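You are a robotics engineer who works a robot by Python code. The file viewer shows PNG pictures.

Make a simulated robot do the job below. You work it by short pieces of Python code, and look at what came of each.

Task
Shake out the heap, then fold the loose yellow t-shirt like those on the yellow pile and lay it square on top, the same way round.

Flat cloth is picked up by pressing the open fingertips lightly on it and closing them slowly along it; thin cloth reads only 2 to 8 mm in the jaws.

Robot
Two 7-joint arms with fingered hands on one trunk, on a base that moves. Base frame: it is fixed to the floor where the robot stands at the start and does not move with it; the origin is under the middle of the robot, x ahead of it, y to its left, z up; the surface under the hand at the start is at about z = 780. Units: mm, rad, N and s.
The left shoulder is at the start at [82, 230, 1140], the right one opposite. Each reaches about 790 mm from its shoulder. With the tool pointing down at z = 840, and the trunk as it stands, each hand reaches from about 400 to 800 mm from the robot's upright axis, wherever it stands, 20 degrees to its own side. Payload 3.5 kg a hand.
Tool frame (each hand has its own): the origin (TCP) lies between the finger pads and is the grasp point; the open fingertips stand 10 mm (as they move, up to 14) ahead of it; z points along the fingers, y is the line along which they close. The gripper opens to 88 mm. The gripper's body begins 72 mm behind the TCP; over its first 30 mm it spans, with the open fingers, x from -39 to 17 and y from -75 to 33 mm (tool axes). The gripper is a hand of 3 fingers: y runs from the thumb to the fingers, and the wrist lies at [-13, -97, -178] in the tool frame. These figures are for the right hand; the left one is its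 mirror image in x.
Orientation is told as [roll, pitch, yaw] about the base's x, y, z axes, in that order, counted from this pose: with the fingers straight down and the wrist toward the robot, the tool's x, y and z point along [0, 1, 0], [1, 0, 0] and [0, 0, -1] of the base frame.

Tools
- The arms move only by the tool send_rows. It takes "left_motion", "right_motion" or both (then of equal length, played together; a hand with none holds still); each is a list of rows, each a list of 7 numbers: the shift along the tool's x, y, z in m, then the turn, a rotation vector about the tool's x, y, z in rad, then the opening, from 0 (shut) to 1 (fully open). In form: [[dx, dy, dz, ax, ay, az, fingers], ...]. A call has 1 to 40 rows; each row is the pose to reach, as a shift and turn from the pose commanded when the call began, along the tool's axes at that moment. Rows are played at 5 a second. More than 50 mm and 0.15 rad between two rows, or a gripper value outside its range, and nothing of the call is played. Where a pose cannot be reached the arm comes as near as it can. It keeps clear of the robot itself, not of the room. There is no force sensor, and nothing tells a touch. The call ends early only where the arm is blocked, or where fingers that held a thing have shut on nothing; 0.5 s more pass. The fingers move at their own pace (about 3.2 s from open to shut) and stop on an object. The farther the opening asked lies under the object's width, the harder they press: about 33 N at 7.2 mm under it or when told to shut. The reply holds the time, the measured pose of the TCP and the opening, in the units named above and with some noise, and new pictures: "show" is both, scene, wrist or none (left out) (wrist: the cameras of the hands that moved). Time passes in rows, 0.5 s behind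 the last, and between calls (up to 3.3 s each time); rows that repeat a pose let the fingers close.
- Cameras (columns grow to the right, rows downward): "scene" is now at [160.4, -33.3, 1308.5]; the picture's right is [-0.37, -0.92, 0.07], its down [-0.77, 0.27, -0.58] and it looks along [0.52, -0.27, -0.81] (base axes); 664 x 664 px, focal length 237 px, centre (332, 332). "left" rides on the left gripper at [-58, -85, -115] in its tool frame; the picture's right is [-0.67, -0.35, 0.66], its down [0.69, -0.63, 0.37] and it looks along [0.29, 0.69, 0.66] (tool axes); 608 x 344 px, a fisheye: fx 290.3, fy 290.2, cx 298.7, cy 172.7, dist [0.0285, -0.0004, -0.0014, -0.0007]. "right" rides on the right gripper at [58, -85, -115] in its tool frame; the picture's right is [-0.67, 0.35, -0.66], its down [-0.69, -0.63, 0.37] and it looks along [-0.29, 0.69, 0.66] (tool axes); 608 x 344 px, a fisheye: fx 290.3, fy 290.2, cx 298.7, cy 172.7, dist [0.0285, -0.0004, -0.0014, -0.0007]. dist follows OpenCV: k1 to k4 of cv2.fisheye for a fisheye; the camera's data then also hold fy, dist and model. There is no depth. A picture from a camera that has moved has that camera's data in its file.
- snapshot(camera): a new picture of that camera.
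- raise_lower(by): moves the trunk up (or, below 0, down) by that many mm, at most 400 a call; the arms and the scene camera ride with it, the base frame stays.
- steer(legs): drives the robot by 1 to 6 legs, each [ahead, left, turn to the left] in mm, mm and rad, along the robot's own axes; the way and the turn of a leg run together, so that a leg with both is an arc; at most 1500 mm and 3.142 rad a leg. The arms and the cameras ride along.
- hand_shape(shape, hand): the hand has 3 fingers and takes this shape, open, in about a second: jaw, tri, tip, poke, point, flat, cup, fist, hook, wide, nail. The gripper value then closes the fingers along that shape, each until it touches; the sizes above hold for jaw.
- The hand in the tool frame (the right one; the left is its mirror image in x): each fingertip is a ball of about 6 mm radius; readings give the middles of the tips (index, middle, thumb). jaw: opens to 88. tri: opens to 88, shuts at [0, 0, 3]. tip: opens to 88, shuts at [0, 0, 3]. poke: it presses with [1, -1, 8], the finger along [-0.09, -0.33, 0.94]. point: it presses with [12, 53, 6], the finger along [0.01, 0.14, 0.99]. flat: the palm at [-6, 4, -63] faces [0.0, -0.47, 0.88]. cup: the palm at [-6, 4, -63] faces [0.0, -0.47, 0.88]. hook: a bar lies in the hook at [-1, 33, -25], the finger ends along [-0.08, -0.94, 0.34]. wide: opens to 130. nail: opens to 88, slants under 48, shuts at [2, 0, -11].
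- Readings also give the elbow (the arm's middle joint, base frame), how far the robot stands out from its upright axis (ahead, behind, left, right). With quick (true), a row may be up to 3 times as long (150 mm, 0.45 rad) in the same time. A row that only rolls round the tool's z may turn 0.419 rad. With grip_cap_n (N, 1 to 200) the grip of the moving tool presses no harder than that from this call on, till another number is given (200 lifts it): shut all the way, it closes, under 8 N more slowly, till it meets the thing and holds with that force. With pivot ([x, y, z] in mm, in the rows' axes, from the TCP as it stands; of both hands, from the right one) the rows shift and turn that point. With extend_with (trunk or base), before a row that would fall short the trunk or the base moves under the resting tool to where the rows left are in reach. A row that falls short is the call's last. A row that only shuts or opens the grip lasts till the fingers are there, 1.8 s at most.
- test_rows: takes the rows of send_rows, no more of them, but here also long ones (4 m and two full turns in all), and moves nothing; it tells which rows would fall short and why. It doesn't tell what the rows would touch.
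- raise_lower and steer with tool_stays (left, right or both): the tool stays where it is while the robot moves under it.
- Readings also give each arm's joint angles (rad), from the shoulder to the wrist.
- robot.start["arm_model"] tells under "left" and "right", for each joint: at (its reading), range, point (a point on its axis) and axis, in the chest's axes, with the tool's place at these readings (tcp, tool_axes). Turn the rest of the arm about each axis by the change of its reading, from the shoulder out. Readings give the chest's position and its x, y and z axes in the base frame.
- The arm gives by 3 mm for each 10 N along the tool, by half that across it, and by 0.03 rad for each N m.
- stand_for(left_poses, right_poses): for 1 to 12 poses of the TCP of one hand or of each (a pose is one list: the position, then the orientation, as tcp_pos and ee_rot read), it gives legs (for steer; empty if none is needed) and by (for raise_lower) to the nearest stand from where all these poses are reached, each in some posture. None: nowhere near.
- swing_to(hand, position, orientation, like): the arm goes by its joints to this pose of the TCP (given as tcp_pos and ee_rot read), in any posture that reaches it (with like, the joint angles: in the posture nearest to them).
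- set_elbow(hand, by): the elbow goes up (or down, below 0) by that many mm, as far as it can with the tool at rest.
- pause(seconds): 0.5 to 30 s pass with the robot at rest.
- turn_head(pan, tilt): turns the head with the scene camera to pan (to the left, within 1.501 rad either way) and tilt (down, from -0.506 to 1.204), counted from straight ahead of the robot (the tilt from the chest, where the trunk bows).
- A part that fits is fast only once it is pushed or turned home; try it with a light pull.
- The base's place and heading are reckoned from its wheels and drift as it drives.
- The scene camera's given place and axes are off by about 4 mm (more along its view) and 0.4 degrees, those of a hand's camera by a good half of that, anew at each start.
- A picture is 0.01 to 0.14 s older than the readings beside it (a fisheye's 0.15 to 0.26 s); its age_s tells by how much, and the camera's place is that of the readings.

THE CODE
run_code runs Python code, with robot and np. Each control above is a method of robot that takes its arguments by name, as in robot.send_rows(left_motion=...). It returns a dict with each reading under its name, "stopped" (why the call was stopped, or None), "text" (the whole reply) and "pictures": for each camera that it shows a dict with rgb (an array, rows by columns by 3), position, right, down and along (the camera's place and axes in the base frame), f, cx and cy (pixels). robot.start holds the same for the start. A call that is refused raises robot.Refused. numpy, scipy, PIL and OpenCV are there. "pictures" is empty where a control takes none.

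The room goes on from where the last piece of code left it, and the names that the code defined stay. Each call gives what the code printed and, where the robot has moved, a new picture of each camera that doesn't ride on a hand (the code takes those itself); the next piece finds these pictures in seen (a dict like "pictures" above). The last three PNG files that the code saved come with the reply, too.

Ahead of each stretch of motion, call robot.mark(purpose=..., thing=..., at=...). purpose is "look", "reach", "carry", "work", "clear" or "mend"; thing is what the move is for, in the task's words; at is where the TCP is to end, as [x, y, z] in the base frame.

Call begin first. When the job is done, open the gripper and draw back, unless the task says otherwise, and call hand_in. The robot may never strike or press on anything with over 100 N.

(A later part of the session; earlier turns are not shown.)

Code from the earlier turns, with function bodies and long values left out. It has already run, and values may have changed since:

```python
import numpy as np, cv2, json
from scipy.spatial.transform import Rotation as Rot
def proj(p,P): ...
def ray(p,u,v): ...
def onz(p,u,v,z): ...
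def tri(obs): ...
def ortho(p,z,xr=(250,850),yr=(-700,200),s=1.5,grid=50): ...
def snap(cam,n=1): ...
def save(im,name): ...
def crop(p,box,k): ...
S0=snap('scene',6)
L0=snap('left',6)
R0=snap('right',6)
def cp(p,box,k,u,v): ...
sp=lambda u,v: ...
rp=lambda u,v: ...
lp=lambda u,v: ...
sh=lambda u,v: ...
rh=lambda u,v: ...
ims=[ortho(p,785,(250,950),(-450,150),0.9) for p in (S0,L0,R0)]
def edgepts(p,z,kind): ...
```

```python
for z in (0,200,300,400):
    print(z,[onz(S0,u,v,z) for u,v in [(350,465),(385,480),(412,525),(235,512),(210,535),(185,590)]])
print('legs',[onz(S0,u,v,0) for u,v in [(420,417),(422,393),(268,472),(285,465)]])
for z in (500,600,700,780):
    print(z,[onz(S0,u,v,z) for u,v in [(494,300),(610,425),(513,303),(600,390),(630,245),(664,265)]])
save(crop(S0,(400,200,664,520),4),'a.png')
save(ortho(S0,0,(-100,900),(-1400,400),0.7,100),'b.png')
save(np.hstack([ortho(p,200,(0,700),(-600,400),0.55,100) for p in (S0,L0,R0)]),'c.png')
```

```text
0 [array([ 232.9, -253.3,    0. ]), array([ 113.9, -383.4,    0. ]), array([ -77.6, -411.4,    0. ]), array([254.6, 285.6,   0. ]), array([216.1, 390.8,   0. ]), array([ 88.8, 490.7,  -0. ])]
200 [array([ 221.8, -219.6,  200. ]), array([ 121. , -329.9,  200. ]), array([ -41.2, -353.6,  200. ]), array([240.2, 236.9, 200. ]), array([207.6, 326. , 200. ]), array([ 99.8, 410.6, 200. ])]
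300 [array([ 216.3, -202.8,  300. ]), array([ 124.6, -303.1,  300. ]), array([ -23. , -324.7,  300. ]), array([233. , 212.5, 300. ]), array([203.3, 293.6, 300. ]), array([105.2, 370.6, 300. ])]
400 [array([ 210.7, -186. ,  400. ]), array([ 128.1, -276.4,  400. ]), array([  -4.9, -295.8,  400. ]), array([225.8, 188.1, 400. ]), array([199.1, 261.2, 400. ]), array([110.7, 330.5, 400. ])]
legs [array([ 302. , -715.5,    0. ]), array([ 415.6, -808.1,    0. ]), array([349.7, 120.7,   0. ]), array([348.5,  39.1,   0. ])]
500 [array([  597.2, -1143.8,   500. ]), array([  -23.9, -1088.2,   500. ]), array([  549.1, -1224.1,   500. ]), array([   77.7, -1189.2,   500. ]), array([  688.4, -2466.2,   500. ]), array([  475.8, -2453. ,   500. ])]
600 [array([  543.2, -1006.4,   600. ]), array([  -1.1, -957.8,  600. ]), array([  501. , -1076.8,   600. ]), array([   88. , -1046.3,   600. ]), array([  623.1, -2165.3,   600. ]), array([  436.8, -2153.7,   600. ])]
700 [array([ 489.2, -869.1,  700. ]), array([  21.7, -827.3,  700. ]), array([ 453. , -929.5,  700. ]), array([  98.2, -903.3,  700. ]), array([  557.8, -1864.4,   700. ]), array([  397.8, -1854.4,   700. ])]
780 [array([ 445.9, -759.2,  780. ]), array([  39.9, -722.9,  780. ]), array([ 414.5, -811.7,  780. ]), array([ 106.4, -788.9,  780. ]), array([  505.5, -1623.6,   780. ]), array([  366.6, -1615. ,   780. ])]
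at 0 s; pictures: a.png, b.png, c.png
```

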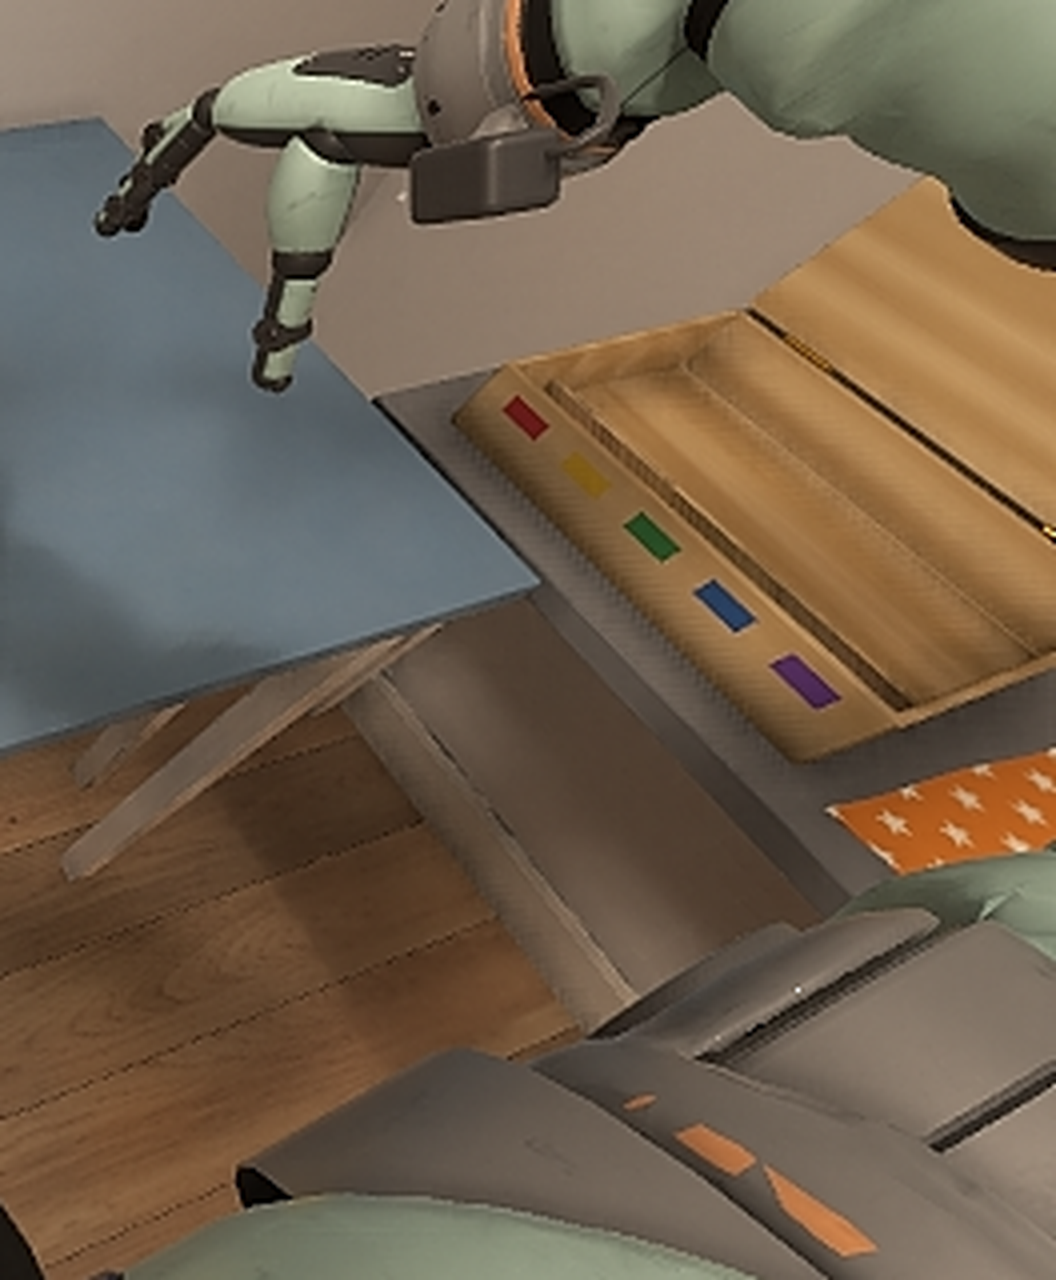

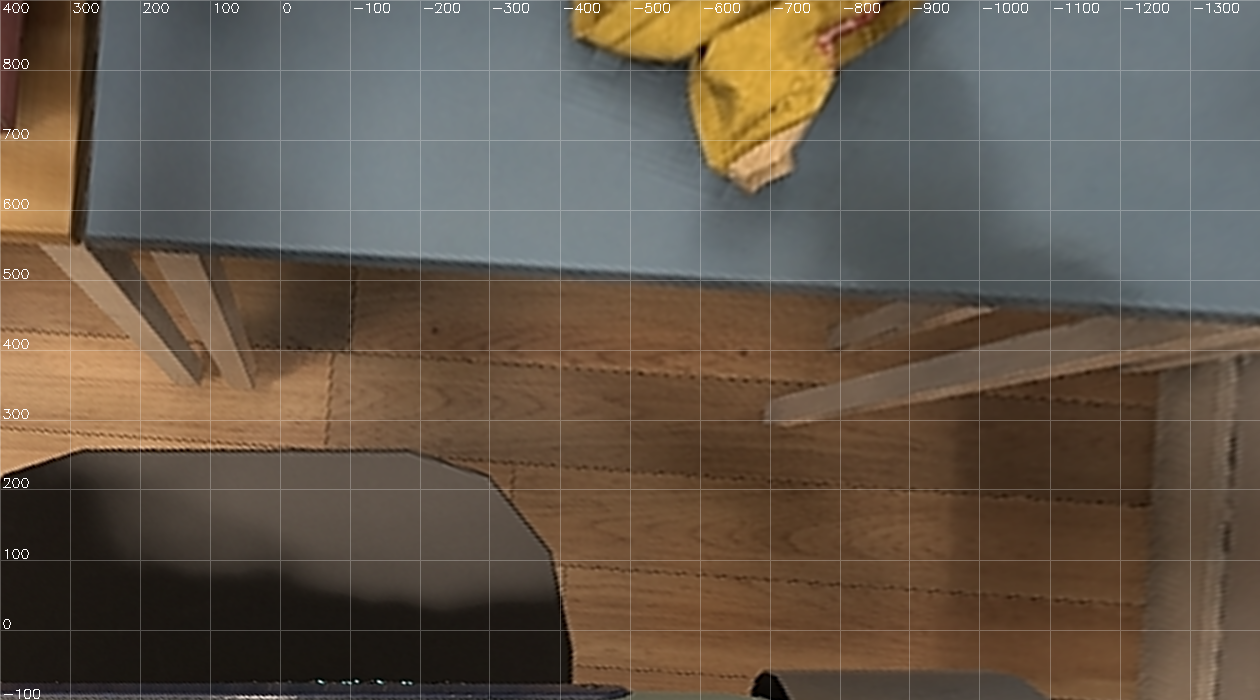

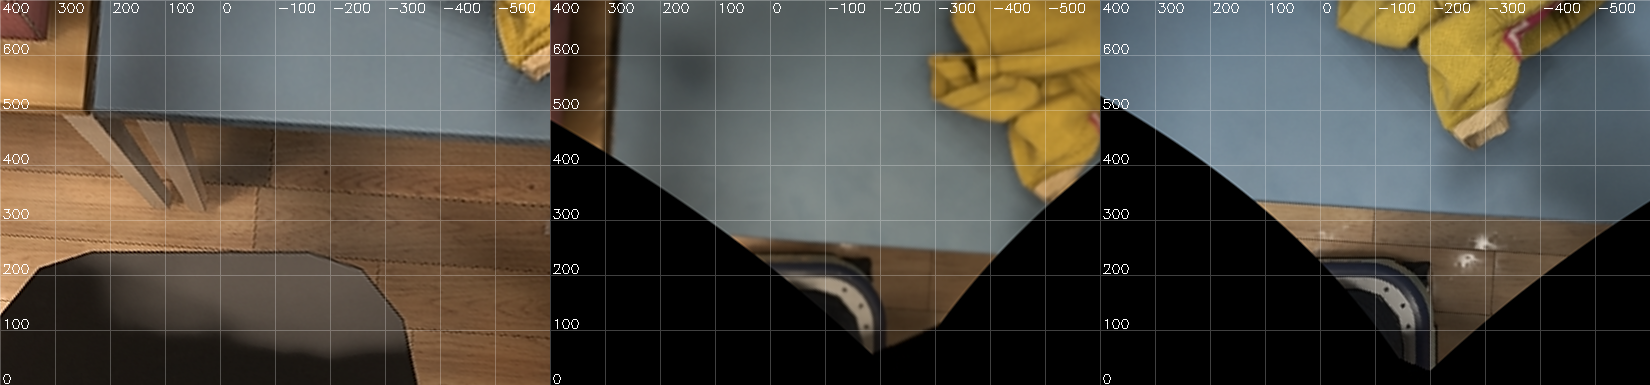

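```python
for z in (820,840,860): print(z,onz(S0,526.5,291,z),onz(S0,624,381,z),onz(S0,587.5,277.5,z))
for z in (860,900,950,1000,1050): print(z,onz(S0,632,245,z))
AM=robot.start['arm_model']
R00=np.array([[0,1,0],[1,0,0],[0,0,-1.]]).T
def RM(rpy): return Rot.from_euler('xyz',rpy).as_matrix()@R00
def RPY(R): return Rot.from_matrix(R@R00.T).as_euler('xyz')
def fk(h,q,pts=False):
    m=AM[h]; R=np.eye(3); t=np.zeros(3); P=[]
    for i in range(7):
        a=np.array(m['axis'][i]); a=a/np.linalg.norm(a); p=np.array(m['point'][i]); P.append(R@p+t)
        Ri=Rot.from_rotvec(a*(q[i]-m['at'][i])).as_matrix()
        t=t+R@(p-Ri@p); R=R@Ri
    return R@np.array(m['tcp'])+t, R@np.array(m['tool_axes']).T, np.array(P)
st=robot.start
for h in('left','right'):
    p,R,P=fk(h,st[h+'_joint angles']); C=np.array(st['chest axes']).T; c=np.array(st['chest position'])
    print(C@p+c, RPY(C@R), (P@C.T+c))
r=robot.stand_for(left_poses=[[440,-185,795,0,0,-0.6],[400,-300,790,0,0,-0.6],[750,-300,790,0,0,-0.6],[450,-300,1250,0,0,-0.6]],right_poses=[[500,-210,820,0,0,0.8],[400,-600,790,0,0,0.6],[750,-600,790,0,0,0.6],[450,-600,1250,0,0,0.6]])
print(r)
```

```text
820 [ 420.4 -839.3  820. ] [ 103.7 -815.7  820. ] [  399.6 -1113.2   820. ]
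840 [ 409.8 -806.3  840. ] [ 106.  -783.6  840. ] [  389.8 -1069.    840. ]
860 [ 399.1 -773.3  860. ] [ 108.3 -751.6  860. ] [  380.  -1024.7   860. ]
860 [  450.8 -1391.3   860. ]
900 [  424.9 -1270.2   900. ]
950 [  392.6 -1118.8   950. ]
1000 [ 360.2 -967.4 1000. ]
1050 [ 327.8 -816.  1050. ]
[ 437.8  -27.1 1187.1] [-0.  0.  0.] [[  63.3  173.  1109.6]
 [  82.4  230.2 1139.7]
 [ 148.5  250.6 1197.8]
 [ 307.7  270.  1337.7]
 [ 333.1  180.1 1359.3]
 [ 340.8  -14.1 1364.9]
 [ 373.9  -14.1 1321. ]]
[ 367.7 -336.8 1062.6] [-0. -0. -0.] [[  63.3 -173.  1109.5]
 [  61.1 -240.3 1110. ]
 [  59.4 -330.5 1114.8]
 [  80.3 -540.7 1140.6]
 [ 153.3 -492.7 1180.4]
 [ 270.2 -349.4 1240.1]
 [ 303.4 -349.3 1196.3]]
{'stopped': None, 'text': 'legs: [[150.0, -225.0, 0.0]]\nby: 0.0', 'legs': [[150.0, -225.0, 0.0]], 'by': 0.0, 'pictures': {}}
at 0 s; pictures: scene
```

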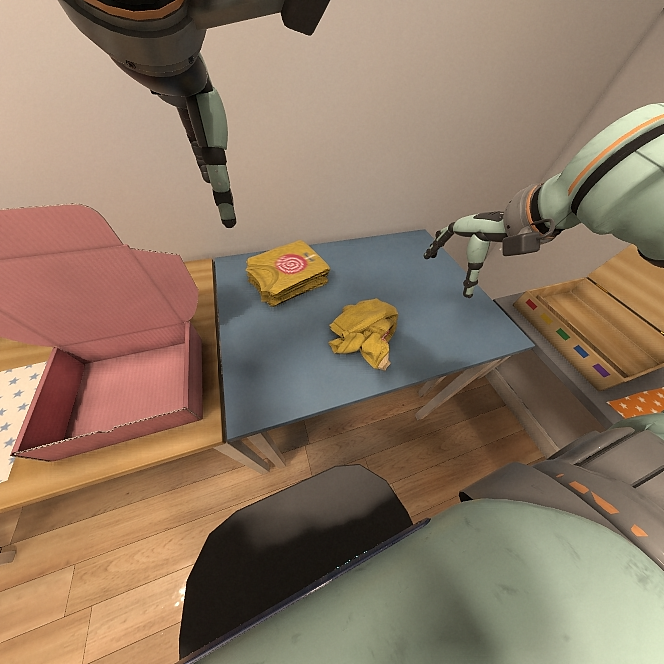

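```python
from scipy.optimize import least_squares
import time
_AX={h:np.array(AM[h]['axis'])/np.linalg.norm(AM[h]['axis'],axis=1)[:,None] for h in AM}
def _rod(a,t):
    K=np.array([[0,-a[2],a[1]],[a[2],0,-a[0]],[-a[1],a[0],0]]); return np.eye(3)+np.sin(t)*K+(1-np.cos(t))*K@K
def fkj(h,q):
    m=AM[h]; R=np.eye(3); t=np.zeros(3); P=[]; A=[]
    for i in range(7):
        a=_AX[h][i]; p=np.array(m['point'][i]); P.append(R@p+t); A.append(R@a)
        Ri=_rod(a,q[i]-m['at'][i]); t=t+R@(p-Ri@p); R=R@Ri
    x=R@np.array(m['tcp'])+t; P=np.array(P); A=np.array(A)
    return x,R@np.array(m['tool_axes']).T,P,np.vstack([np.cross(A,x-P).T,200*A.T])
def ik(h,pos,R,q0,C,c,it=60):
    pc=C.T@(np.array(pos)-c); Rc=C.T@R; q=np.array(q0,float); rg=np.array(AM[h]['range'])
    for k in range(it):
        x,Rq,P,J=fkj(h,q); e=np.r_[pc-x,200*Rot.from_matrix(Rc@Rq.T).as_rotvec()]
        if np.linalg.norm(e)<1: break
        Jm=J.copy()
        for _ in range(2):
            dq=Jm.T@np.linalg.solve(Jm@Jm.T+100*np.eye(6),e)
            lim=((q<=rg[:,0]+.031)&(dq<0))|((q>=rg[:,1]-.031)&(dq>0))
            if not lim.any(): break
            Jm[:,lim]=0
        dq*=min(1,0.3/max(abs(dq).max(),1e-9)); q=np.clip(q+dq,rg[:,0]+.03,rg[:,1]-.03)
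    return q,np.linalg.norm(e),P@C.T+c
C0=np.array(st['chest axes']).T; c0=np.array(st['chest position'])
t=time.time()
for yaw,pit in((0,0),(0.8,0),(1.57,0),(0,-0.4)):
    print('yaw',yaw,'pitch',pit, ' y=300..-500')
    for x in range(800,299,-50):
        s=''
        for y in range(300,-501,-100):
            q,e,P=ik('right',[x,y,790],RM([0,pit,yaw]),st['right_joint angles'],C0,c0)
            s+=' o' if e<3 else ' .'
        print(x,s)
print(time.time()-t)
```

```text
yaw 0 pitch 0  y=300..-500
800  . . . . . . . . .
750  . . . . . . . . .
700  . . . . . . . o .
650  . . . . . . . o o
600  . . . . . . . o o
550  . . . . . . o o o
500  . . . . . . o o o
450  . . . . . . o o o
400  . . . . . . o o o
350  . . . . . . o o o
300  . . . . . . . o o
yaw 0.8 pitch 0  y=300..-500
800  . . . . . . . . .
750  . . . . . . . . .
700  . . . . . . . . .
650  . . . . . . o o .
600  . . . . . . o o o
550  . . . . . o o o o
500  . . . . . o o o o
450  . . . . . o o o o
400  . . . . . o o o o
350  . . . . . . o o o
300  . . . . . . o o o
yaw 1.57 pitch 0  y=300..-500
800  . . . . . . . . .
750  . . . . . . . . .
700  . . . . . . . . .
650  . . . . . . . . .
600  . . . . . o o . .
550  . . . . o o o o .
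500  . . . . o o o o o
450  . . . . o o o o o
400  . . . . o o o o o
350  . . . . . o o o o
300  . . . . . o o o o
yaw 0 pitch -0.4  y=300..-500
800  . . . . . . . . .
750  . . . . . . . o .
700  . . . . . . o o o
650  . . . . . . o o o
600  . . . . . . o o o
550  . . . . . . o o o
500  . . . . . . o o o
450  . . . . . . . o o
400  . . . . . . . o o
350  . . . . . . . o o
300  . . . . . . . o o
4.033741474151611
at 0 s; pictures: none, as the robot has not moved
```

```python
rng=np.random.default_rng(0)
def ikm(h,pos,R,C,c,n=10,q0=None):
    rg=np.array(AM[h]['range']); out=[]
    for k in range(n):
        s=q0 if (k==0 and q0 is not None) else rg[:,0]+(rg[:,1]-rg[:,0])*rng.uniform(.15,.85,7)
        q,e,P=ik(h,pos,R,s,C,c,40)
        if e<3: out.append((q,P))
    return out
np.set_printoptions(precision=2,suppress=True)
for yaw,pit in((0,0),(0.8,0)):
    print('yaw',yaw,'pitch',pit, ' y=200..-400')
    for x in range(700,299,-100):
        s=''
        for y in range(200,-401,-100):
            s+=' %d'%len(ikm('right',[x,y,790],RM([0,pit,yaw]),C0,c0,9))
        print(x,s)
for q,P in ikm('right',[500,-100,790],RM([0,0,0.5]),C0,c0,20): print(q,P[3])
cur={h:(np.array(st[h+'_tcp_pos']),RM(st[h+'_ee_rot'])) for h in('left','right')}
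def row(h,pos,R,g):
    p0,R0_=cur[h]; return list(R0_.T@(np.array(pos,float)-p0)/1000)+list(Rot.from_matrix(R0_.T@R).as_rotvec())+[g]
for pos,yaw in (([500,-100,790],0.5),([500,0,790],0.8),([700,-200,790],0),([500,-200,790],0)):
    print(pos,yaw,robot.test_rows(right_motion=[row('right',pos,RM([0,0,yaw]),1)])['text'])
```

```text
yaw 0 pitch 0  y=200..-400
700  0 0 7 6 8 6 7
600  0 9 8 5 8 7 7
500  6 5 5 5 5 8 7
400  8 4 4 5 4 7 8
300  5 6 6 4 0 0 8
yaw 0.8 pitch 0  y=200..-400
700  0 0 0 7 6 0 0
600  0 7 8 8 8 8 9
500  6 6 9 7 7 7 8
400  8 6 6 5 7 8 6
300  5 4 5 0 0 8 7
[ 0.81  0.75 -0.81  1.94  1.01 -1.41  1.03] [ 267.69 -398.96  939.55]
[ 0.48 -0.37  0.18  1.92  2.45  1.91  1.95] [ 163.27 -123.71  845.65]
[ 0.48 -0.37  0.18  1.92  2.45  1.91  1.95] [ 163.26 -123.53  845.73]
[ 2.11  0.59 -2.54  1.93  0.21 -0.56  2.63] [ 370.51 -260.44 1231.3 ]
[ 0.46 -0.15  0.    1.92  0.69 -1.91  0.27] [ 170.1  -181.15  829.65]
[ 0.81  0.75 -0.81  1.94  1.01 -1.41  1.03] [ 267.16 -398.53  938.58]
[ 1.35  0.97 -1.52  1.95  0.92 -0.99  1.42] [ 329.13 -408.35 1074.21]
[ 1.08  0.92 -1.18  1.95  0.99 -1.18  1.23] [ 303.28 -415.89 1012.37]
[ 0.99  0.87 -1.05  1.94 -2.83  1.25 -2.67] [ 292.38 -413.61  988.61]
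[500, -100, 790] 0.5 every row is in reach
right fingertips at the last pose, as now bent (base frame): [[540.0, -71.0, 790.0], [548.0, -83.0, 789.0], [455.0, -123.0, 791.0]]
[500, 0, 790] 0.8 every row is in reach
right fingertips at the last pose, as now bent (base frame): [[530.0, 39.0, 790.0], [541.0, 30.0, 789.0], [465.0, -35.0, 791.0]]
[700, -200, 790] 0 every row is in reach
right fingertips at the last pose, as now bent (base frame): [[748.0, -195.0, 790.0], [749.0, -209.0, 789.0], [649.0, -199.0, 791.0]]
[500, -200, 790] 0 every row is in reach
right fingertips at the last pose, as now bent (base frame): [[548.0, -194.0, 790.0], [549.0, -208.0, 789.0], [449.0, -199.0, 791.0]]
at 0 s; pictures: scene
```

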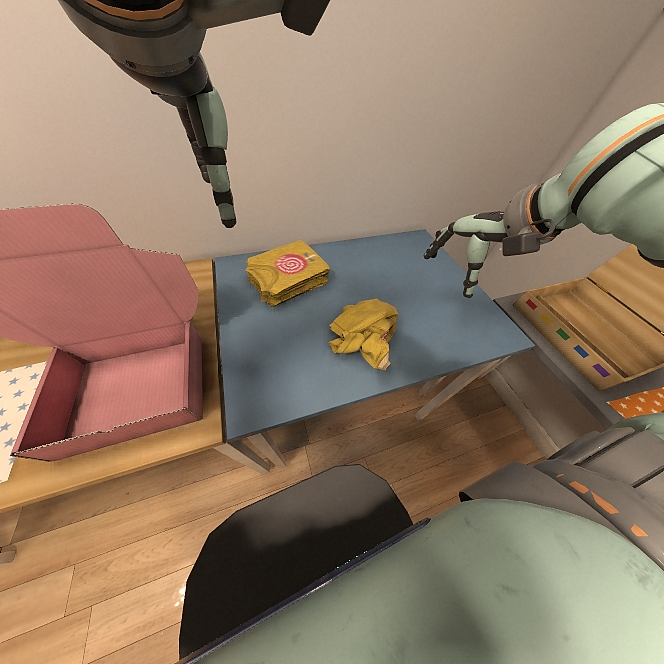

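```python
np.set_printoptions(precision=2,suppress=True)
last={}
def sync(r,hands=('left','right')):
    last.update(r)
    for h in hands: cur[h]=(np.array(r[h+'_tcp_pos'],float),RM(r[h+'_ee_rot']))
def brief(r):
    print('t',r['time_s'],'stopped',r['stopped'])
    for h in('left','right'): print(h,r[h+'_tcp_pos'],r[h+'_ee_rot'],'gap',r[h+'_finger_gap'],'elbow',r[h+'_elbow'],'q',np.array(r[h+'_joint angles']))
robot.mark(purpose='reach',thing='the heap',at=[350,-700,1060])
r=robot.steer(legs=[[-15,-345,-0.058]]); print(r['text'])
r=robot.turn_head(pan=0.0,tilt=0.85); sync(r); brief(r)
S1=snap('scene',4); L1=snap('left',4); R1=snap('right',4)
save(np.vstack([crop(L1,(0,0,608,344),2),crop(R1,(0,0,608,344),2)]),'a.png')
save(ortho(S1,785,(250,950),(-800,100),1.4),'b.png')
```

```text
time_s: 2.7
left_tcp_pos: [413.0, -393.5, 1184.8]
left_ee_rot: [0.002, 0.004, -0.049]
left_finger_gap: 87.7
left_shape: jaw
left_fingertips: [[-5.6, 49.2, 1.7], [9.1, 49.9, 2.3], [-0.1, -50.3, 0.9]]
left_joint angles: [2.403, 0.756, -1.372, 1.747, 2.262, -1.909, 2.138]
left_elbow: [296.0, -87.0, 1338.0]
right_tcp_pos: [326.5, -699.0, 1059.4]
right_ee_rot: [0.004, 0.0, -0.051]
right_finger_gap: 87.7
right_shape: jaw
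right_fingertips: [[5.0, 49.2, 2.3], [-9.2, 50.3, 2.4], [0.5, -49.7, 1.5]]
right_joint angles: [-0.112, 1.616, 0.819, 2.389, 2.061, -1.747, 1.372]
right_elbow: [26.0, -884.0, 1140.0]
trunk travel left (down, up): [-194.0, 260.0]
robot x, y, heading: [-25.7, -341.1, -0.059]
stands out: [500.0, 230.0, 320.0, 610.0]
chest position: [1.0, -344.6, 1115.4]
chest axes: [[0.9821, -0.0509, -0.1812], [0.0523, 0.9986, 0.0029], [0.1808, -0.0123, 0.9834]]
head pan, tilt: [-0.391, 0.777]
t 4.0 stopped None
left [413.2, -391.7, 1184.8] [0.0, 0.004, -0.049] gap 87.7 elbow [296.0, -87.0, 1338.0] q [ 2.4   0.76 -1.37  1.75  2.26 -1.91  2.14]
right [326.6, -697.3, 1059.9] [0.002, 0.0, -0.051] gap 87.7 elbow [26.0, -884.0, 1141.0] q [-0.11  1.62  0.82  2.39  2.06 -1.75  1.37]
at 4 s; pictures: scene, a.png, b.png
```

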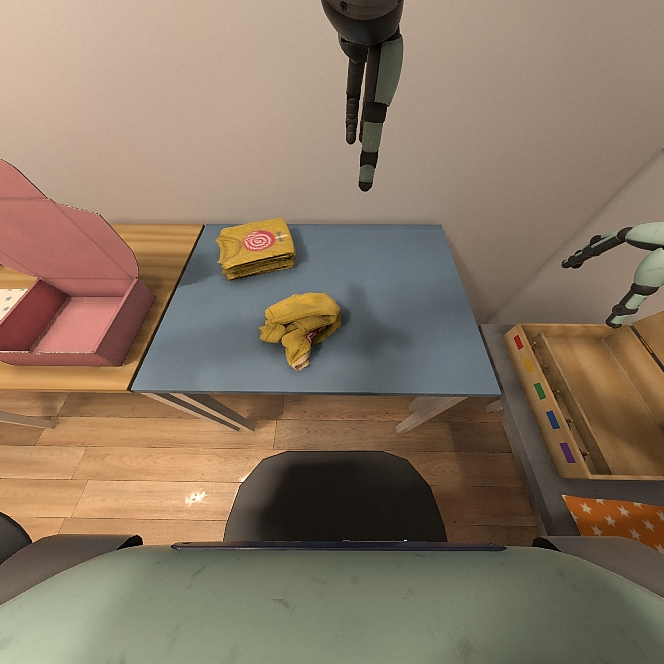

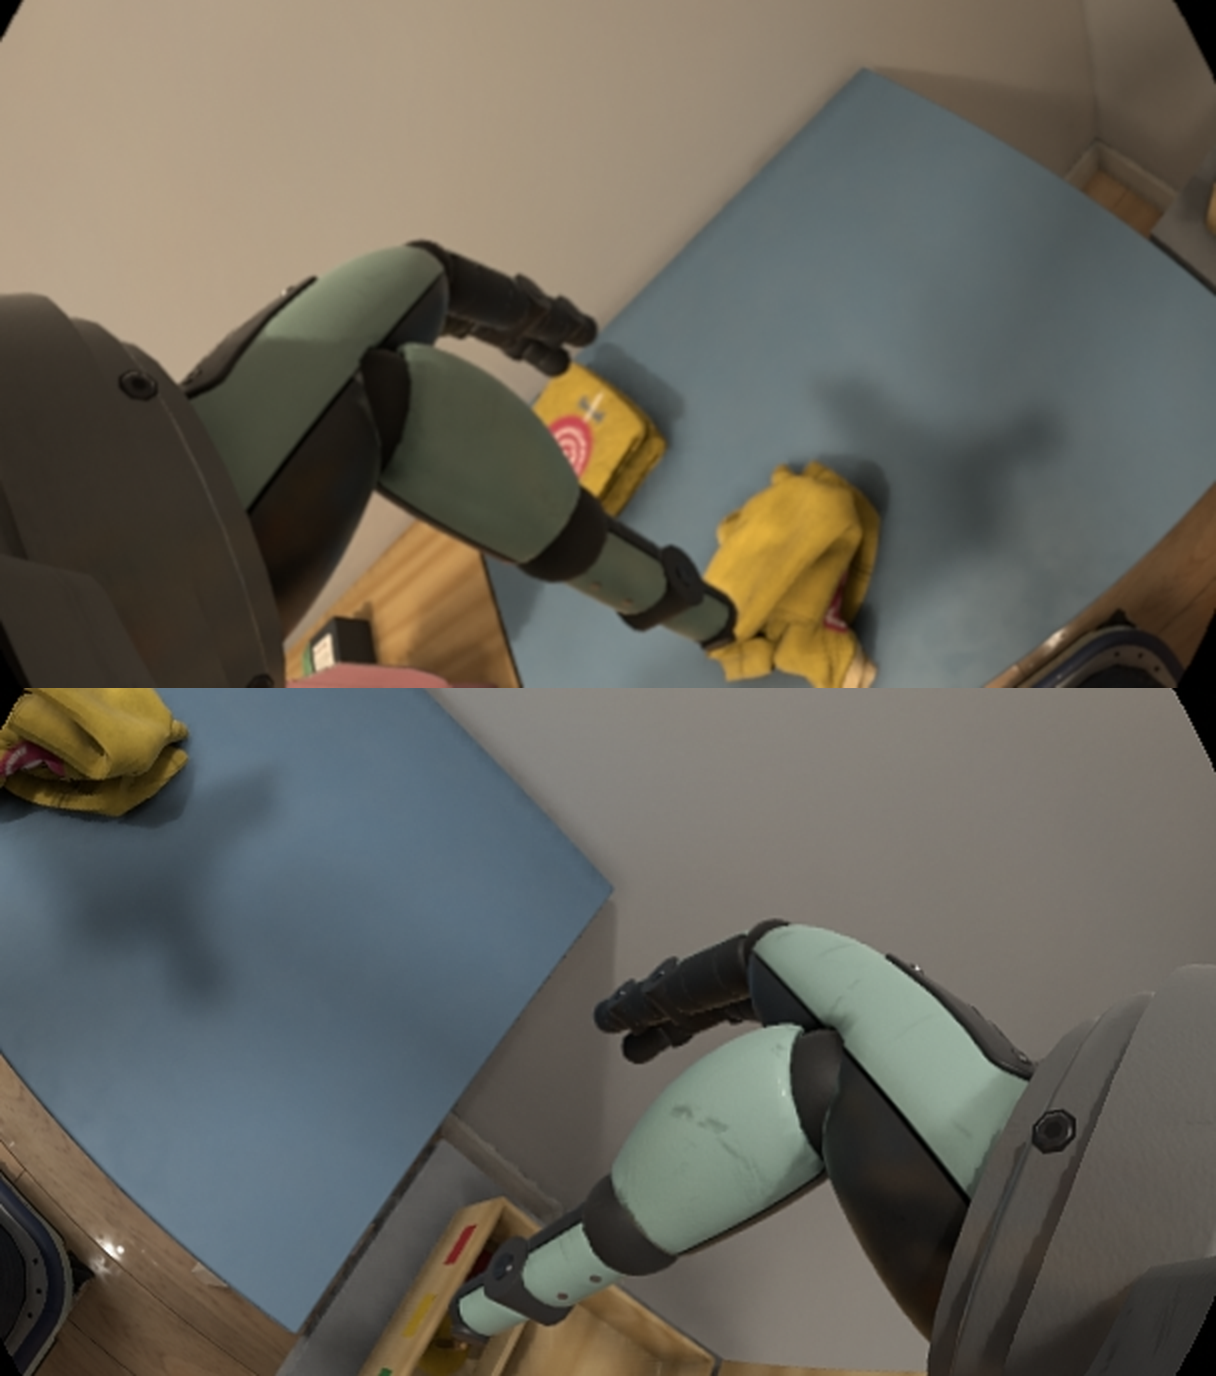

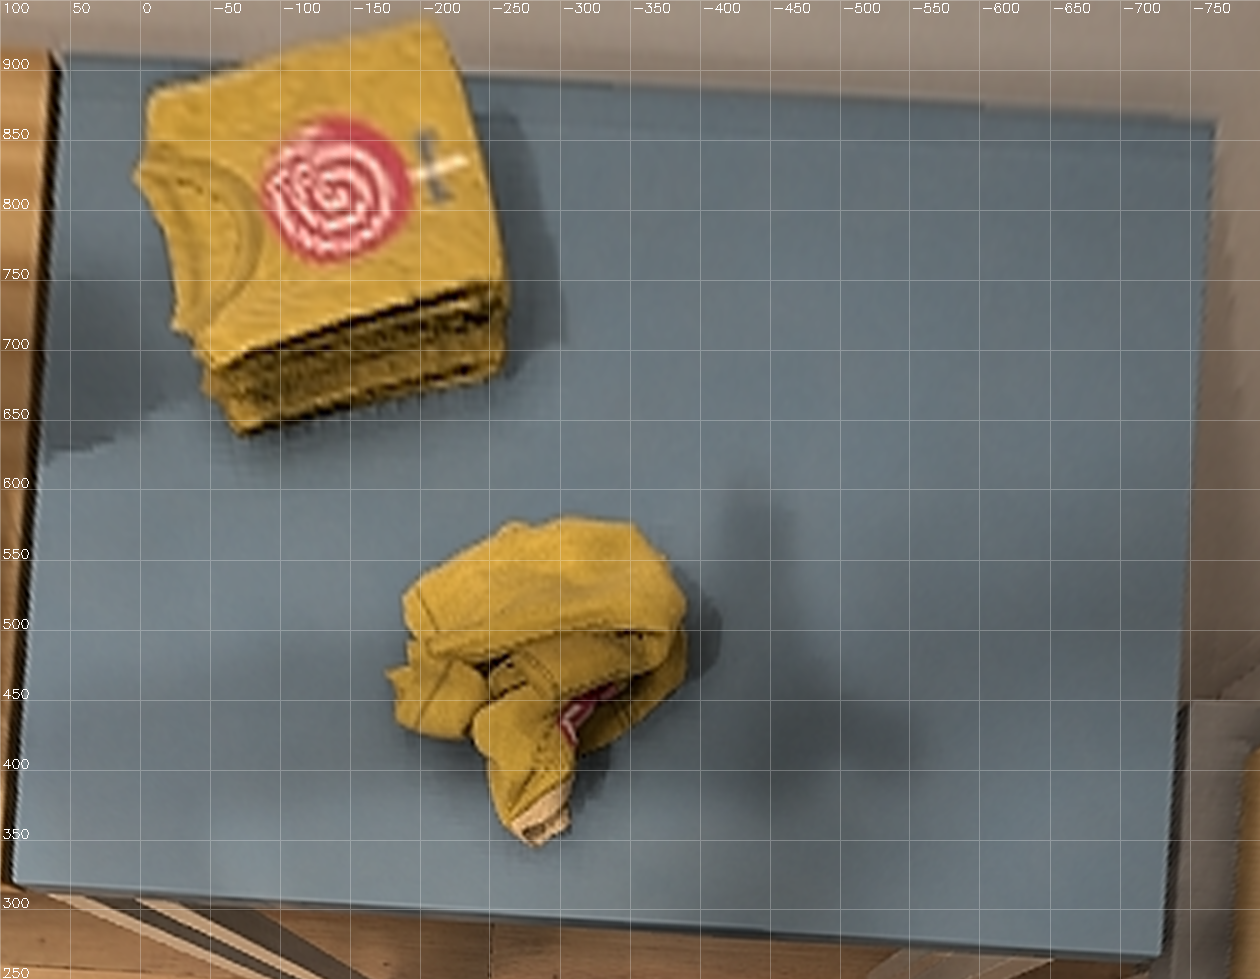

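```python
print({a:b for a,b in S1.items() if a!='rgb'})
def corner(p,u,v):
    g=cv2.cvtColor(p['rgb'],cv2.COLOR_RGB2GRAY)
    return crop(p,(int(u)-10,int(v)-10,int(u)+10,int(v)+10),16)
pts=[(S1,442,224),(L1,432,34),(R1,306,100),(S1,501,394),(R1,149,322)]
save(np.hstack([corner(*a) for a in pts]),'a.png')
save(crop(S1,(250,283,350,378),12),'b.png')
save(np.hstack([crop(L1,(335,220,455,344),6),crop(R1,(0,0,120,124),6)]),'c.png')
```

```text
{'position': array([ 135.9, -350.3, 1302.3]), 'right': array([-0.05, -1.  , -0.  ]), 'down': array([-0.86,  0.05, -0.51]), 'along': array([ 0.51, -0.03, -0.86]), 'f': 236.7, 'cx': 332.0, 'cy': 332.0, 'age_s': 0.04}
at 4 s; pictures: a.png, b.png, c.png
```

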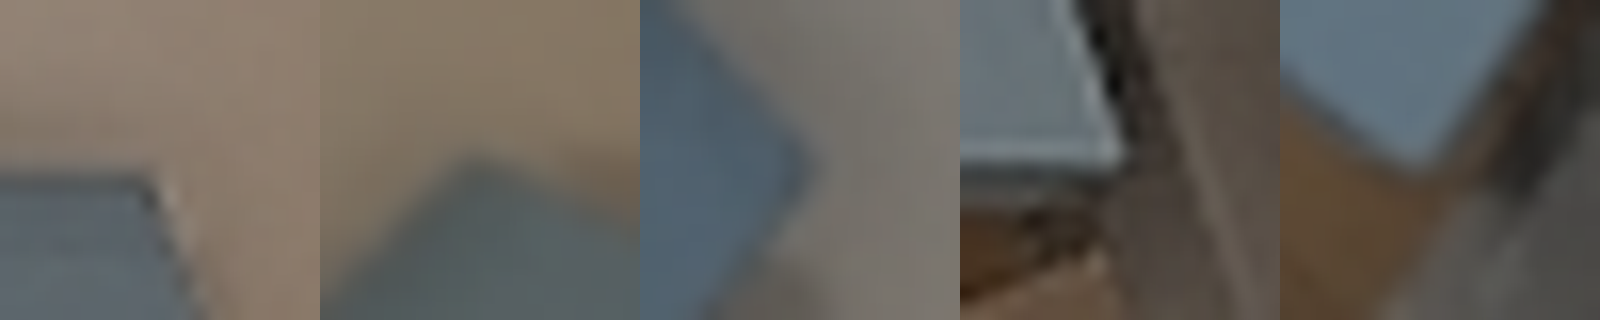

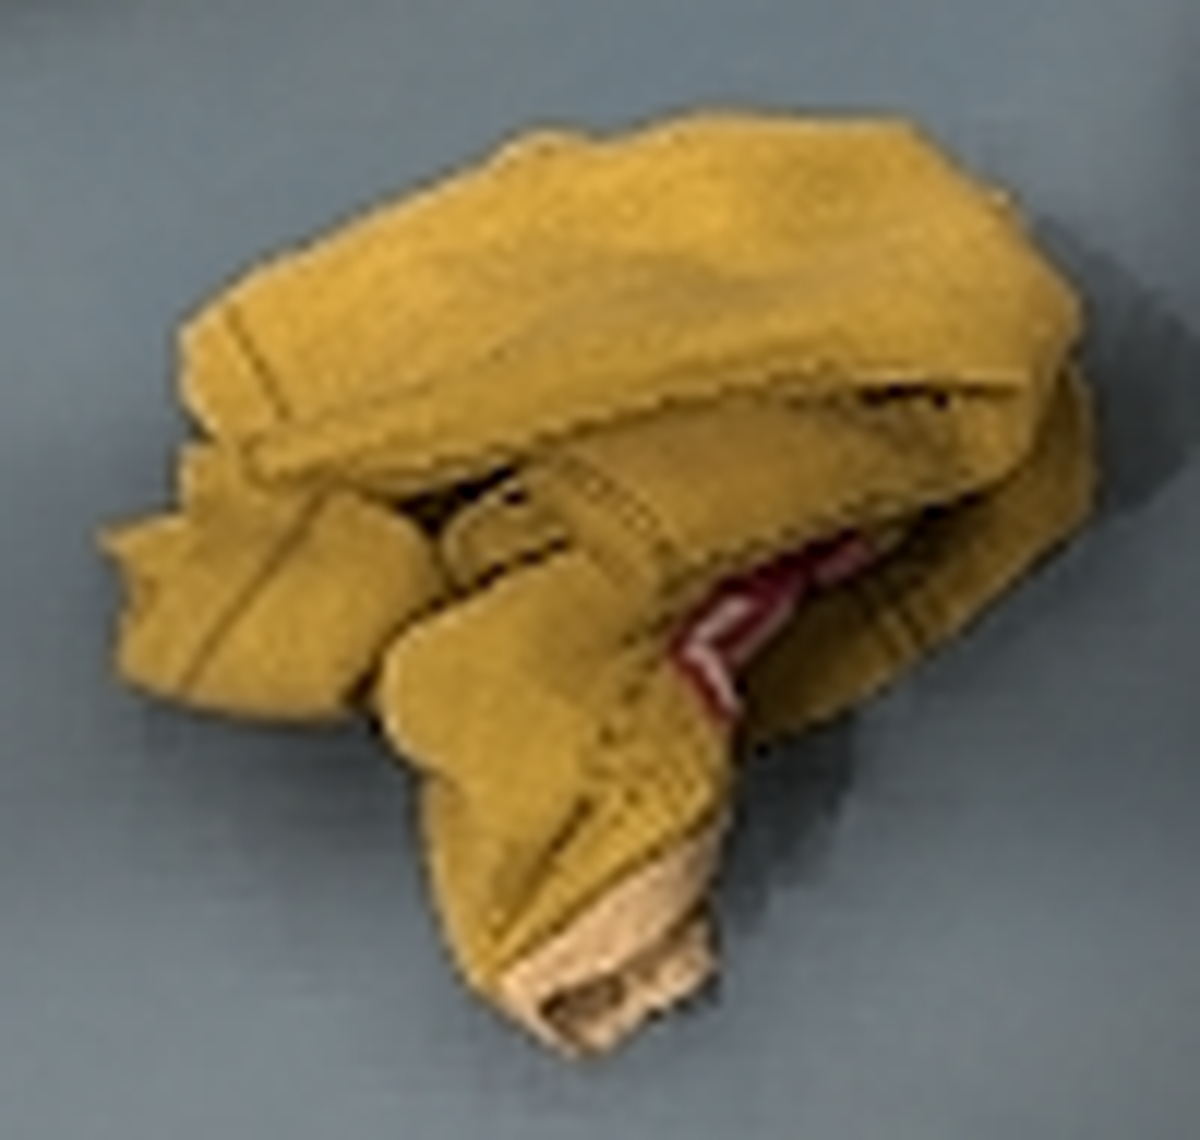

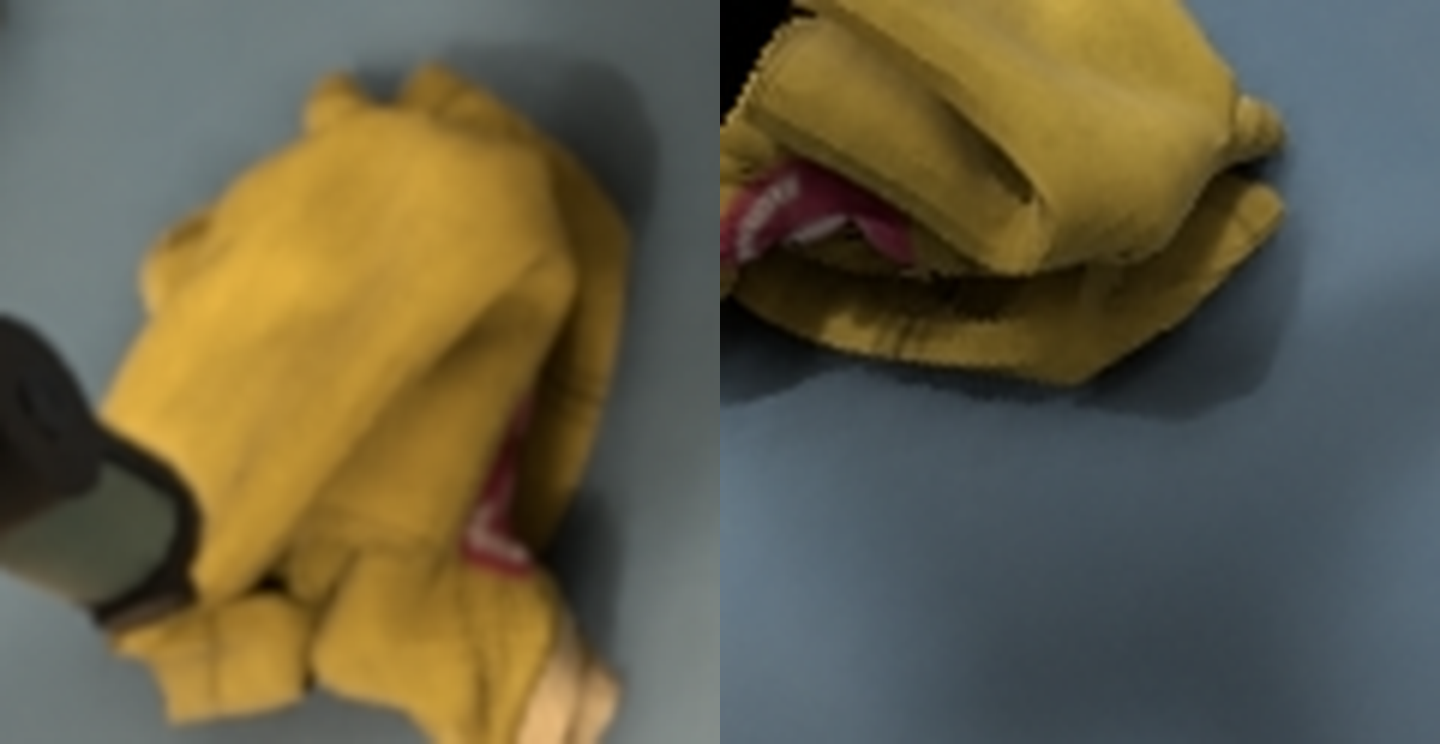

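```python
def cc(p,u,v,a,b): return (p,int(u)-10+a/16-.5,int(v)-10+b/16-.5)
print(tri([cc(*pts[0],155,175),cc(*pts[1],470-320,148),cc(*pts[2],822-640,160)]))
print(tri([cc(*pts[3],1128-960,165),cc(*pts[4],1425-1280,175)]))
from scipy.spatial.transform import Slerp
from scipy.interpolate import PchipInterpolator
grip={'left':1.0,'right':1.0}
def W(pos=None,rpy=None,g=None): return (pos,rpy,g)
def plan(wps,step=45,astep=0.13,n=None,ease=True):
    """wps: {hand:[(pos,rpy,g),...]} same number of waypoints per hand; smooth path through them"""
    K=len(next(iter(wps.values()))); D={}
    for h,l in wps.items():
        P=[cur[h][0]];Rs=[cur[h][1]];G=[grip[h]]
        for pos,rpy,g in l:
            P.append(P[-1] if pos is None else np.array(pos,float))
            Rs.append(Rs[-1] if rpy is None else (np.array(rpy) if np.ndim(rpy)==2 else RM(rpy))); G.append(G[-1] if g is None else g)
        D[h]=(np.array(P),Rot.from_matrix(np.array(Rs)),np.array(G))
    seg=np.zeros(K)
    for h,(P,Rs,G) in D.items():
        seg=np.maximum(seg,np.maximum(np.linalg.norm(np.diff(P,axis=0),axis=1)/step,(Rs[:-1].inv()*Rs[1:]).magnitude()/astep))
    seg=np.maximum(seg,0.3); T=np.r_[0,np.cumsum(seg)]
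    N=n or max(1,int(np.ceil(T[-1])))
    while True:
        u=np.arange(1,N+1)/N
        if ease and N>3: u=0.6*u+0.4*(3*u**2-2*u**3)
        t=np.clip(u*T[-1],0,T[-1]); out={}; ok=True
        for h,(P,Rs,G) in D.items():
            p=PchipInterpolator(T,P)(t); R=Slerp(T,Rs)(t); g=np.interp(t,T,G)
            out[h]=[(p[i],R[i].as_matrix(),float(g[i])) for i in range(N)]
            pp=np.vstack([P[:1],p]); RR=Rot.concatenate([Rs[:1],R])
            if np.linalg.norm(np.diff(pp,axis=0),axis=1).max()>min(49,step*1.25) or (RR[:-1].inv()*RR[1:]).magnitude().max()>0.147: ok=False
        if ok: return out
        N+=1
def torows(seq): return {h+'_motion':[[float(x) for x in row(h,p,R,min(1,max(0,g)))] for p,R,g in l] for h,l in seq.items()}
def test(seq):
    N=len(next(iter(seq.values())))
    if N>40:
        idx=np.linspace(0,N-1,40).round().astype(int); seq={h:[l[i] for i in idx] for h,l in seq.items()}
    t=robot.test_rows(**torows(seq))['text']; print('TEST',N,'rows:',t); return t.startswith('every row is in reach') or ('short' not in t and 'reach' in t)
def play(seq,verbose=True,**kw):
    N=len(next(iter(seq.values())))
    for i in range(0,N,40):
        part={h:l[i:i+40] for h,l in seq.items()}
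        r=robot.send_rows(**torows(part),show='none',**kw); last.update(r)
        for h,l in part.items(): cur[h]=(np.array(l[-1][0],float),l[-1][1]); grip[h]=l[-1][2]
        if r['stopped'] or 'short' in r['text']:
            print(r['text']); sync(r,list(part)); return r
    if verbose:
        brief(r)
        for h in seq: print(h,'err',np.array(r[h+'_tcp_pos'])-cur[h][0])
    return r
seq=plan({'left':[W([440,-230,1100],[0,0,-0.3]),W([450,-130,940],[0,0,-0.5],0.7)],'right':[W([420,-570,1010],[0,0,0.15]),W([480,-450,930],[0,0,0.3],0.7)]})
test(seq)
```

```text
(array([ 843.54, -755.33,  797.04]), [array([-1. ,  0.5]), array([1. , 0.2]), array([ 1.5, -0.6])])
(array([ 265.31, -720.97,  795.11]), [array([-0.2, -0.2]), array([-0.1,  0.4])])
TEST 9 rows: right hand would fall short: row 7, 8, 9 (row 7: joint 1, 2 at its end (1 is at the shoulder); short by 13.0 mm and 0.017 rad; another posture of the arm reaches the last pose; with extend_with the robot looks for a place from which the rows are in reach)
left fingertips at the last pose, as now bent (base frame): [[490.0, -157.0, 939.0], [497.0, -145.0, 938.0], [405.0, -105.0, 940.0]]
right fingertips at the last pose, as now bent (base frame): [[524.0, -430.0, 930.0], [529.0, -443.0, 929.0], [431.0, -464.0, 931.0]]
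at 4 s; pictures: scene
```

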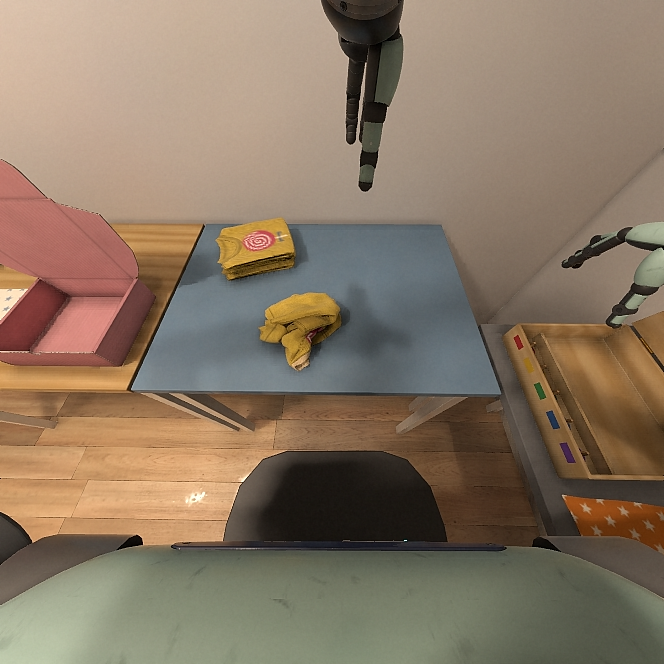

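```python
def chest(): return np.array(last['chest axes']).T,np.array(last['chest position'])
C,c=chest()
sol=ikm('right',[480,-450,930],RM([0,0,0.3]),C,c,30)
for q,P in sorted(sol,key=lambda s:s[1][3][2]): print(q,P[3])
print(robot.test_rows(right_motion=[row('right',[480,-450,930],RM([0,0,0.3]),1)])['text'])
seqL=plan({'left':[W([440,-230,1100],[0,0,-0.3]),W([450,-130,940],[0,0,-0.5],0.7),W([450,-185,800],[0,0,-0.5],0.7)]}); test(seqL)
```

```text
[ 0.8  -0.19  0.03  2.02  0.94 -2.56  0.88] [ 217.19 -505.05  879.79]
[ 0.81 -0.24  0.06  2.01  0.89 -2.54  0.82] [ 213.87 -492.9   881.64]
[ 0.82  0.08 -0.15  2.02  1.19 -2.51  1.16] [ 236.63 -579.69  882.55]
[ 0.81 -0.26  0.08  2.01  0.86 -2.53  0.79] [ 212.31 -486.74  882.94]
[ 0.81 -0.3   0.12  2.01  0.8  -2.51  0.72] [ 209.25 -474.71  885.99]
[ 0.81 -0.31  0.12  2.01  0.79 -2.51  0.72] [ 208.98 -473.68  886.27]
[ 0.81 -0.32  0.13  2.02  0.77 -2.51  0.69] [ 207.95 -469.52  887.55]
[ 0.82 -0.34  0.14  2.02  0.75 -2.5   0.67] [ 206.72 -465.16  888.85]
[ 0.82 -0.35  0.15  2.02  0.74 -2.5   0.66] [ 206.33 -463.03  889.68]
[ 0.82 -0.37  0.17  2.02  1.91  2.48  1.83] [ 204.94 -457.89  891.46]
[ 0.82 -0.37  0.17  2.02  1.91  2.48  1.83] [ 204.63 -457.04  891.71]
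[ 0.82 -0.37  0.17  2.02  1.91  2.48  1.83] [ 204.63 -457.04  891.71]
[ 1.07  0.71 -0.67  2.03  1.39 -1.94  1.44] [ 277.7  -727.96  992.  ]
[ 1.11  0.75 -0.72  2.03  1.39 -1.89  1.45] [ 279.84 -734.78 1004.8 ]
[ 1.29  0.91 -0.97  2.04 -2.74  1.64 -2.63] [ 287.04 -755.44 1065.66]
[ 1.43  0.98 -1.14  2.05 -2.63  1.5  -2.48] [ 289.89 -759.5  1103.61]
[ 1.54  1.01 -1.29  2.05 -2.56  1.39 -2.38] [ 291.05 -758.88 1132.54]
[ 1.59  1.02 -1.35  2.05  1.37 -1.34  1.57] [ 291.1  -757.96 1144.04]
[ 2.41  0.79 -2.37  2.04 -2.33  0.55 -1.49] [ 276.75 -649.02 1318.54]
[ 2.41  0.79 -2.38  2.04 -2.33  0.55 -1.49] [ 276.68 -648.59 1318.81]
[ 2.42  0.78 -2.39  2.04 -2.33  0.54 -1.47] [ 275.96 -646.25 1320.68]
every row is in reach
right fingertips at the last pose, as now bent (base frame): [[524.0, -430.0, 930.0], [529.0, -443.0, 929.0], [431.0, -464.0, 931.0]]
TEST 14 rows: every row is in reach
left fingertips at the last pose, as now bent (base frame): [[490.0, -212.0, 799.0], [497.0, -200.0, 798.0], [405.0, -160.0, 800.0]]
at 4 s; pictures: scene
```

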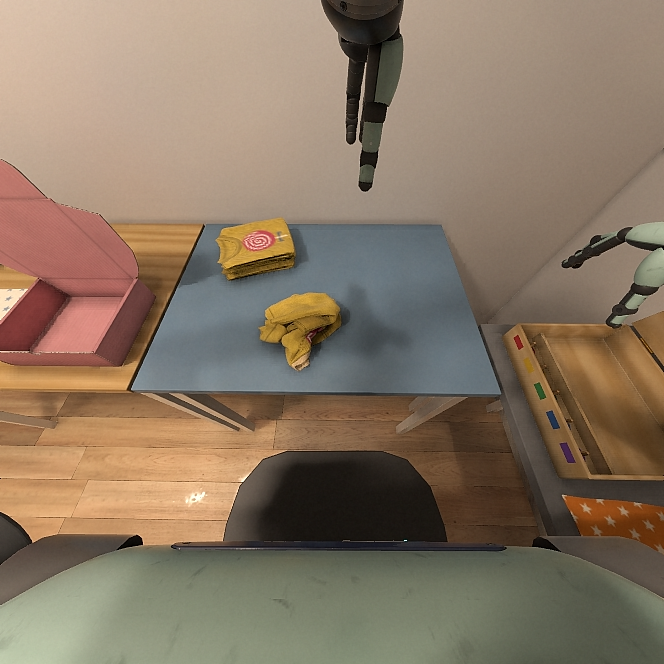

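```python
qt,e,P=ik('right',[480,-450,930],RM([0,0,0.3]),[1.35,0.95,-1.05,2.04,1.39,-1.58,1.5],C,c); print(qt,e,P[3])
q0=np.array(last['right_joint angles'])
for s in np.linspace(0,1,6):
    x,R,P,J=fkj('right',q0+(qt-q0)*s); print(C@x+c,C@P[3]+c)
robot.mark(purpose='reach',thing='the heap',at=[480,-450,930])
r=robot.swing_to(hand='right',position=[480,-450,930],orientation=[0,0,0.3],like=[float(a) for a in qt]); sync(r,['right']); brief(r)
robot.mark(purpose='reach',thing='the heap',at=[450,-130,940])
seq=plan({'left':[W([440,-230,1100],[0,0,-0.3]),W([450,-130,940],[0,0,-0.5],0.7)]})
play(seq)
S2=snap('scene',4); L2=snap('left',4); R2=snap('right',4)
save(crop(L2,(0,0,608,344),2.5),'a.png'); save(crop(R2,(0,0,608,344),2.5),'b.png')
```

```text
[ 1.35  0.94 -1.05  2.04  1.39 -1.58  1.51] 0.05068564697693049 [ 288.55 -758.01 1083.18]
[ 323.97 -695.64 1062.59] [  26.29 -884.09 1140.55]
[ 362.63 -692.75 1032.43] [  54.78 -884.35 1093.41]
[ 405.33 -657.01  999.38] [ 104.74 -872.6  1057.39]
[ 443.05 -592.91  971.08] [ 167.98 -847.01 1041.44]
[ 467.38 -516.46  948.81] [ 233.15 -807.97 1050.2 ]
[ 479.94 -450.    929.96] [ 288.55 -758.01 1083.18]
t 7.1 stopped None
left [413.2, -390.9, 1184.9] [0.0, 0.004, -0.049] gap 87.7 elbow [295.0, -87.0, 1338.0] q [ 2.41  0.76 -1.37  1.75  2.27 -1.91  2.14]
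right [479.9, -450.0, 929.7] [-0.004, 0.002, 0.302] gap 87.8 elbow [289.0, -758.0, 1086.0] q [ 1.36  0.95 -1.05  2.06  1.4  -1.59  1.53]
t 9.5 stopped None
left [449.9, -128.1, 940.1] [-0.002, -0.002, -0.501] gap 57.5 elbow [202.0, 160.0, 1171.0] q [ 1.33  1.6  -1.18  2.28  1.48 -1.    1.01]
right [479.9, -448.8, 930.4] [-0.002, 0.002, 0.302] gap 87.8 elbow [289.0, -758.0, 1086.0] q [ 1.36  0.95 -1.05  2.06  1.4  -1.59  1.53]
left err [-0.1  1.9  0.1]
at 10 s; pictures: scene, a.png, b.png
```

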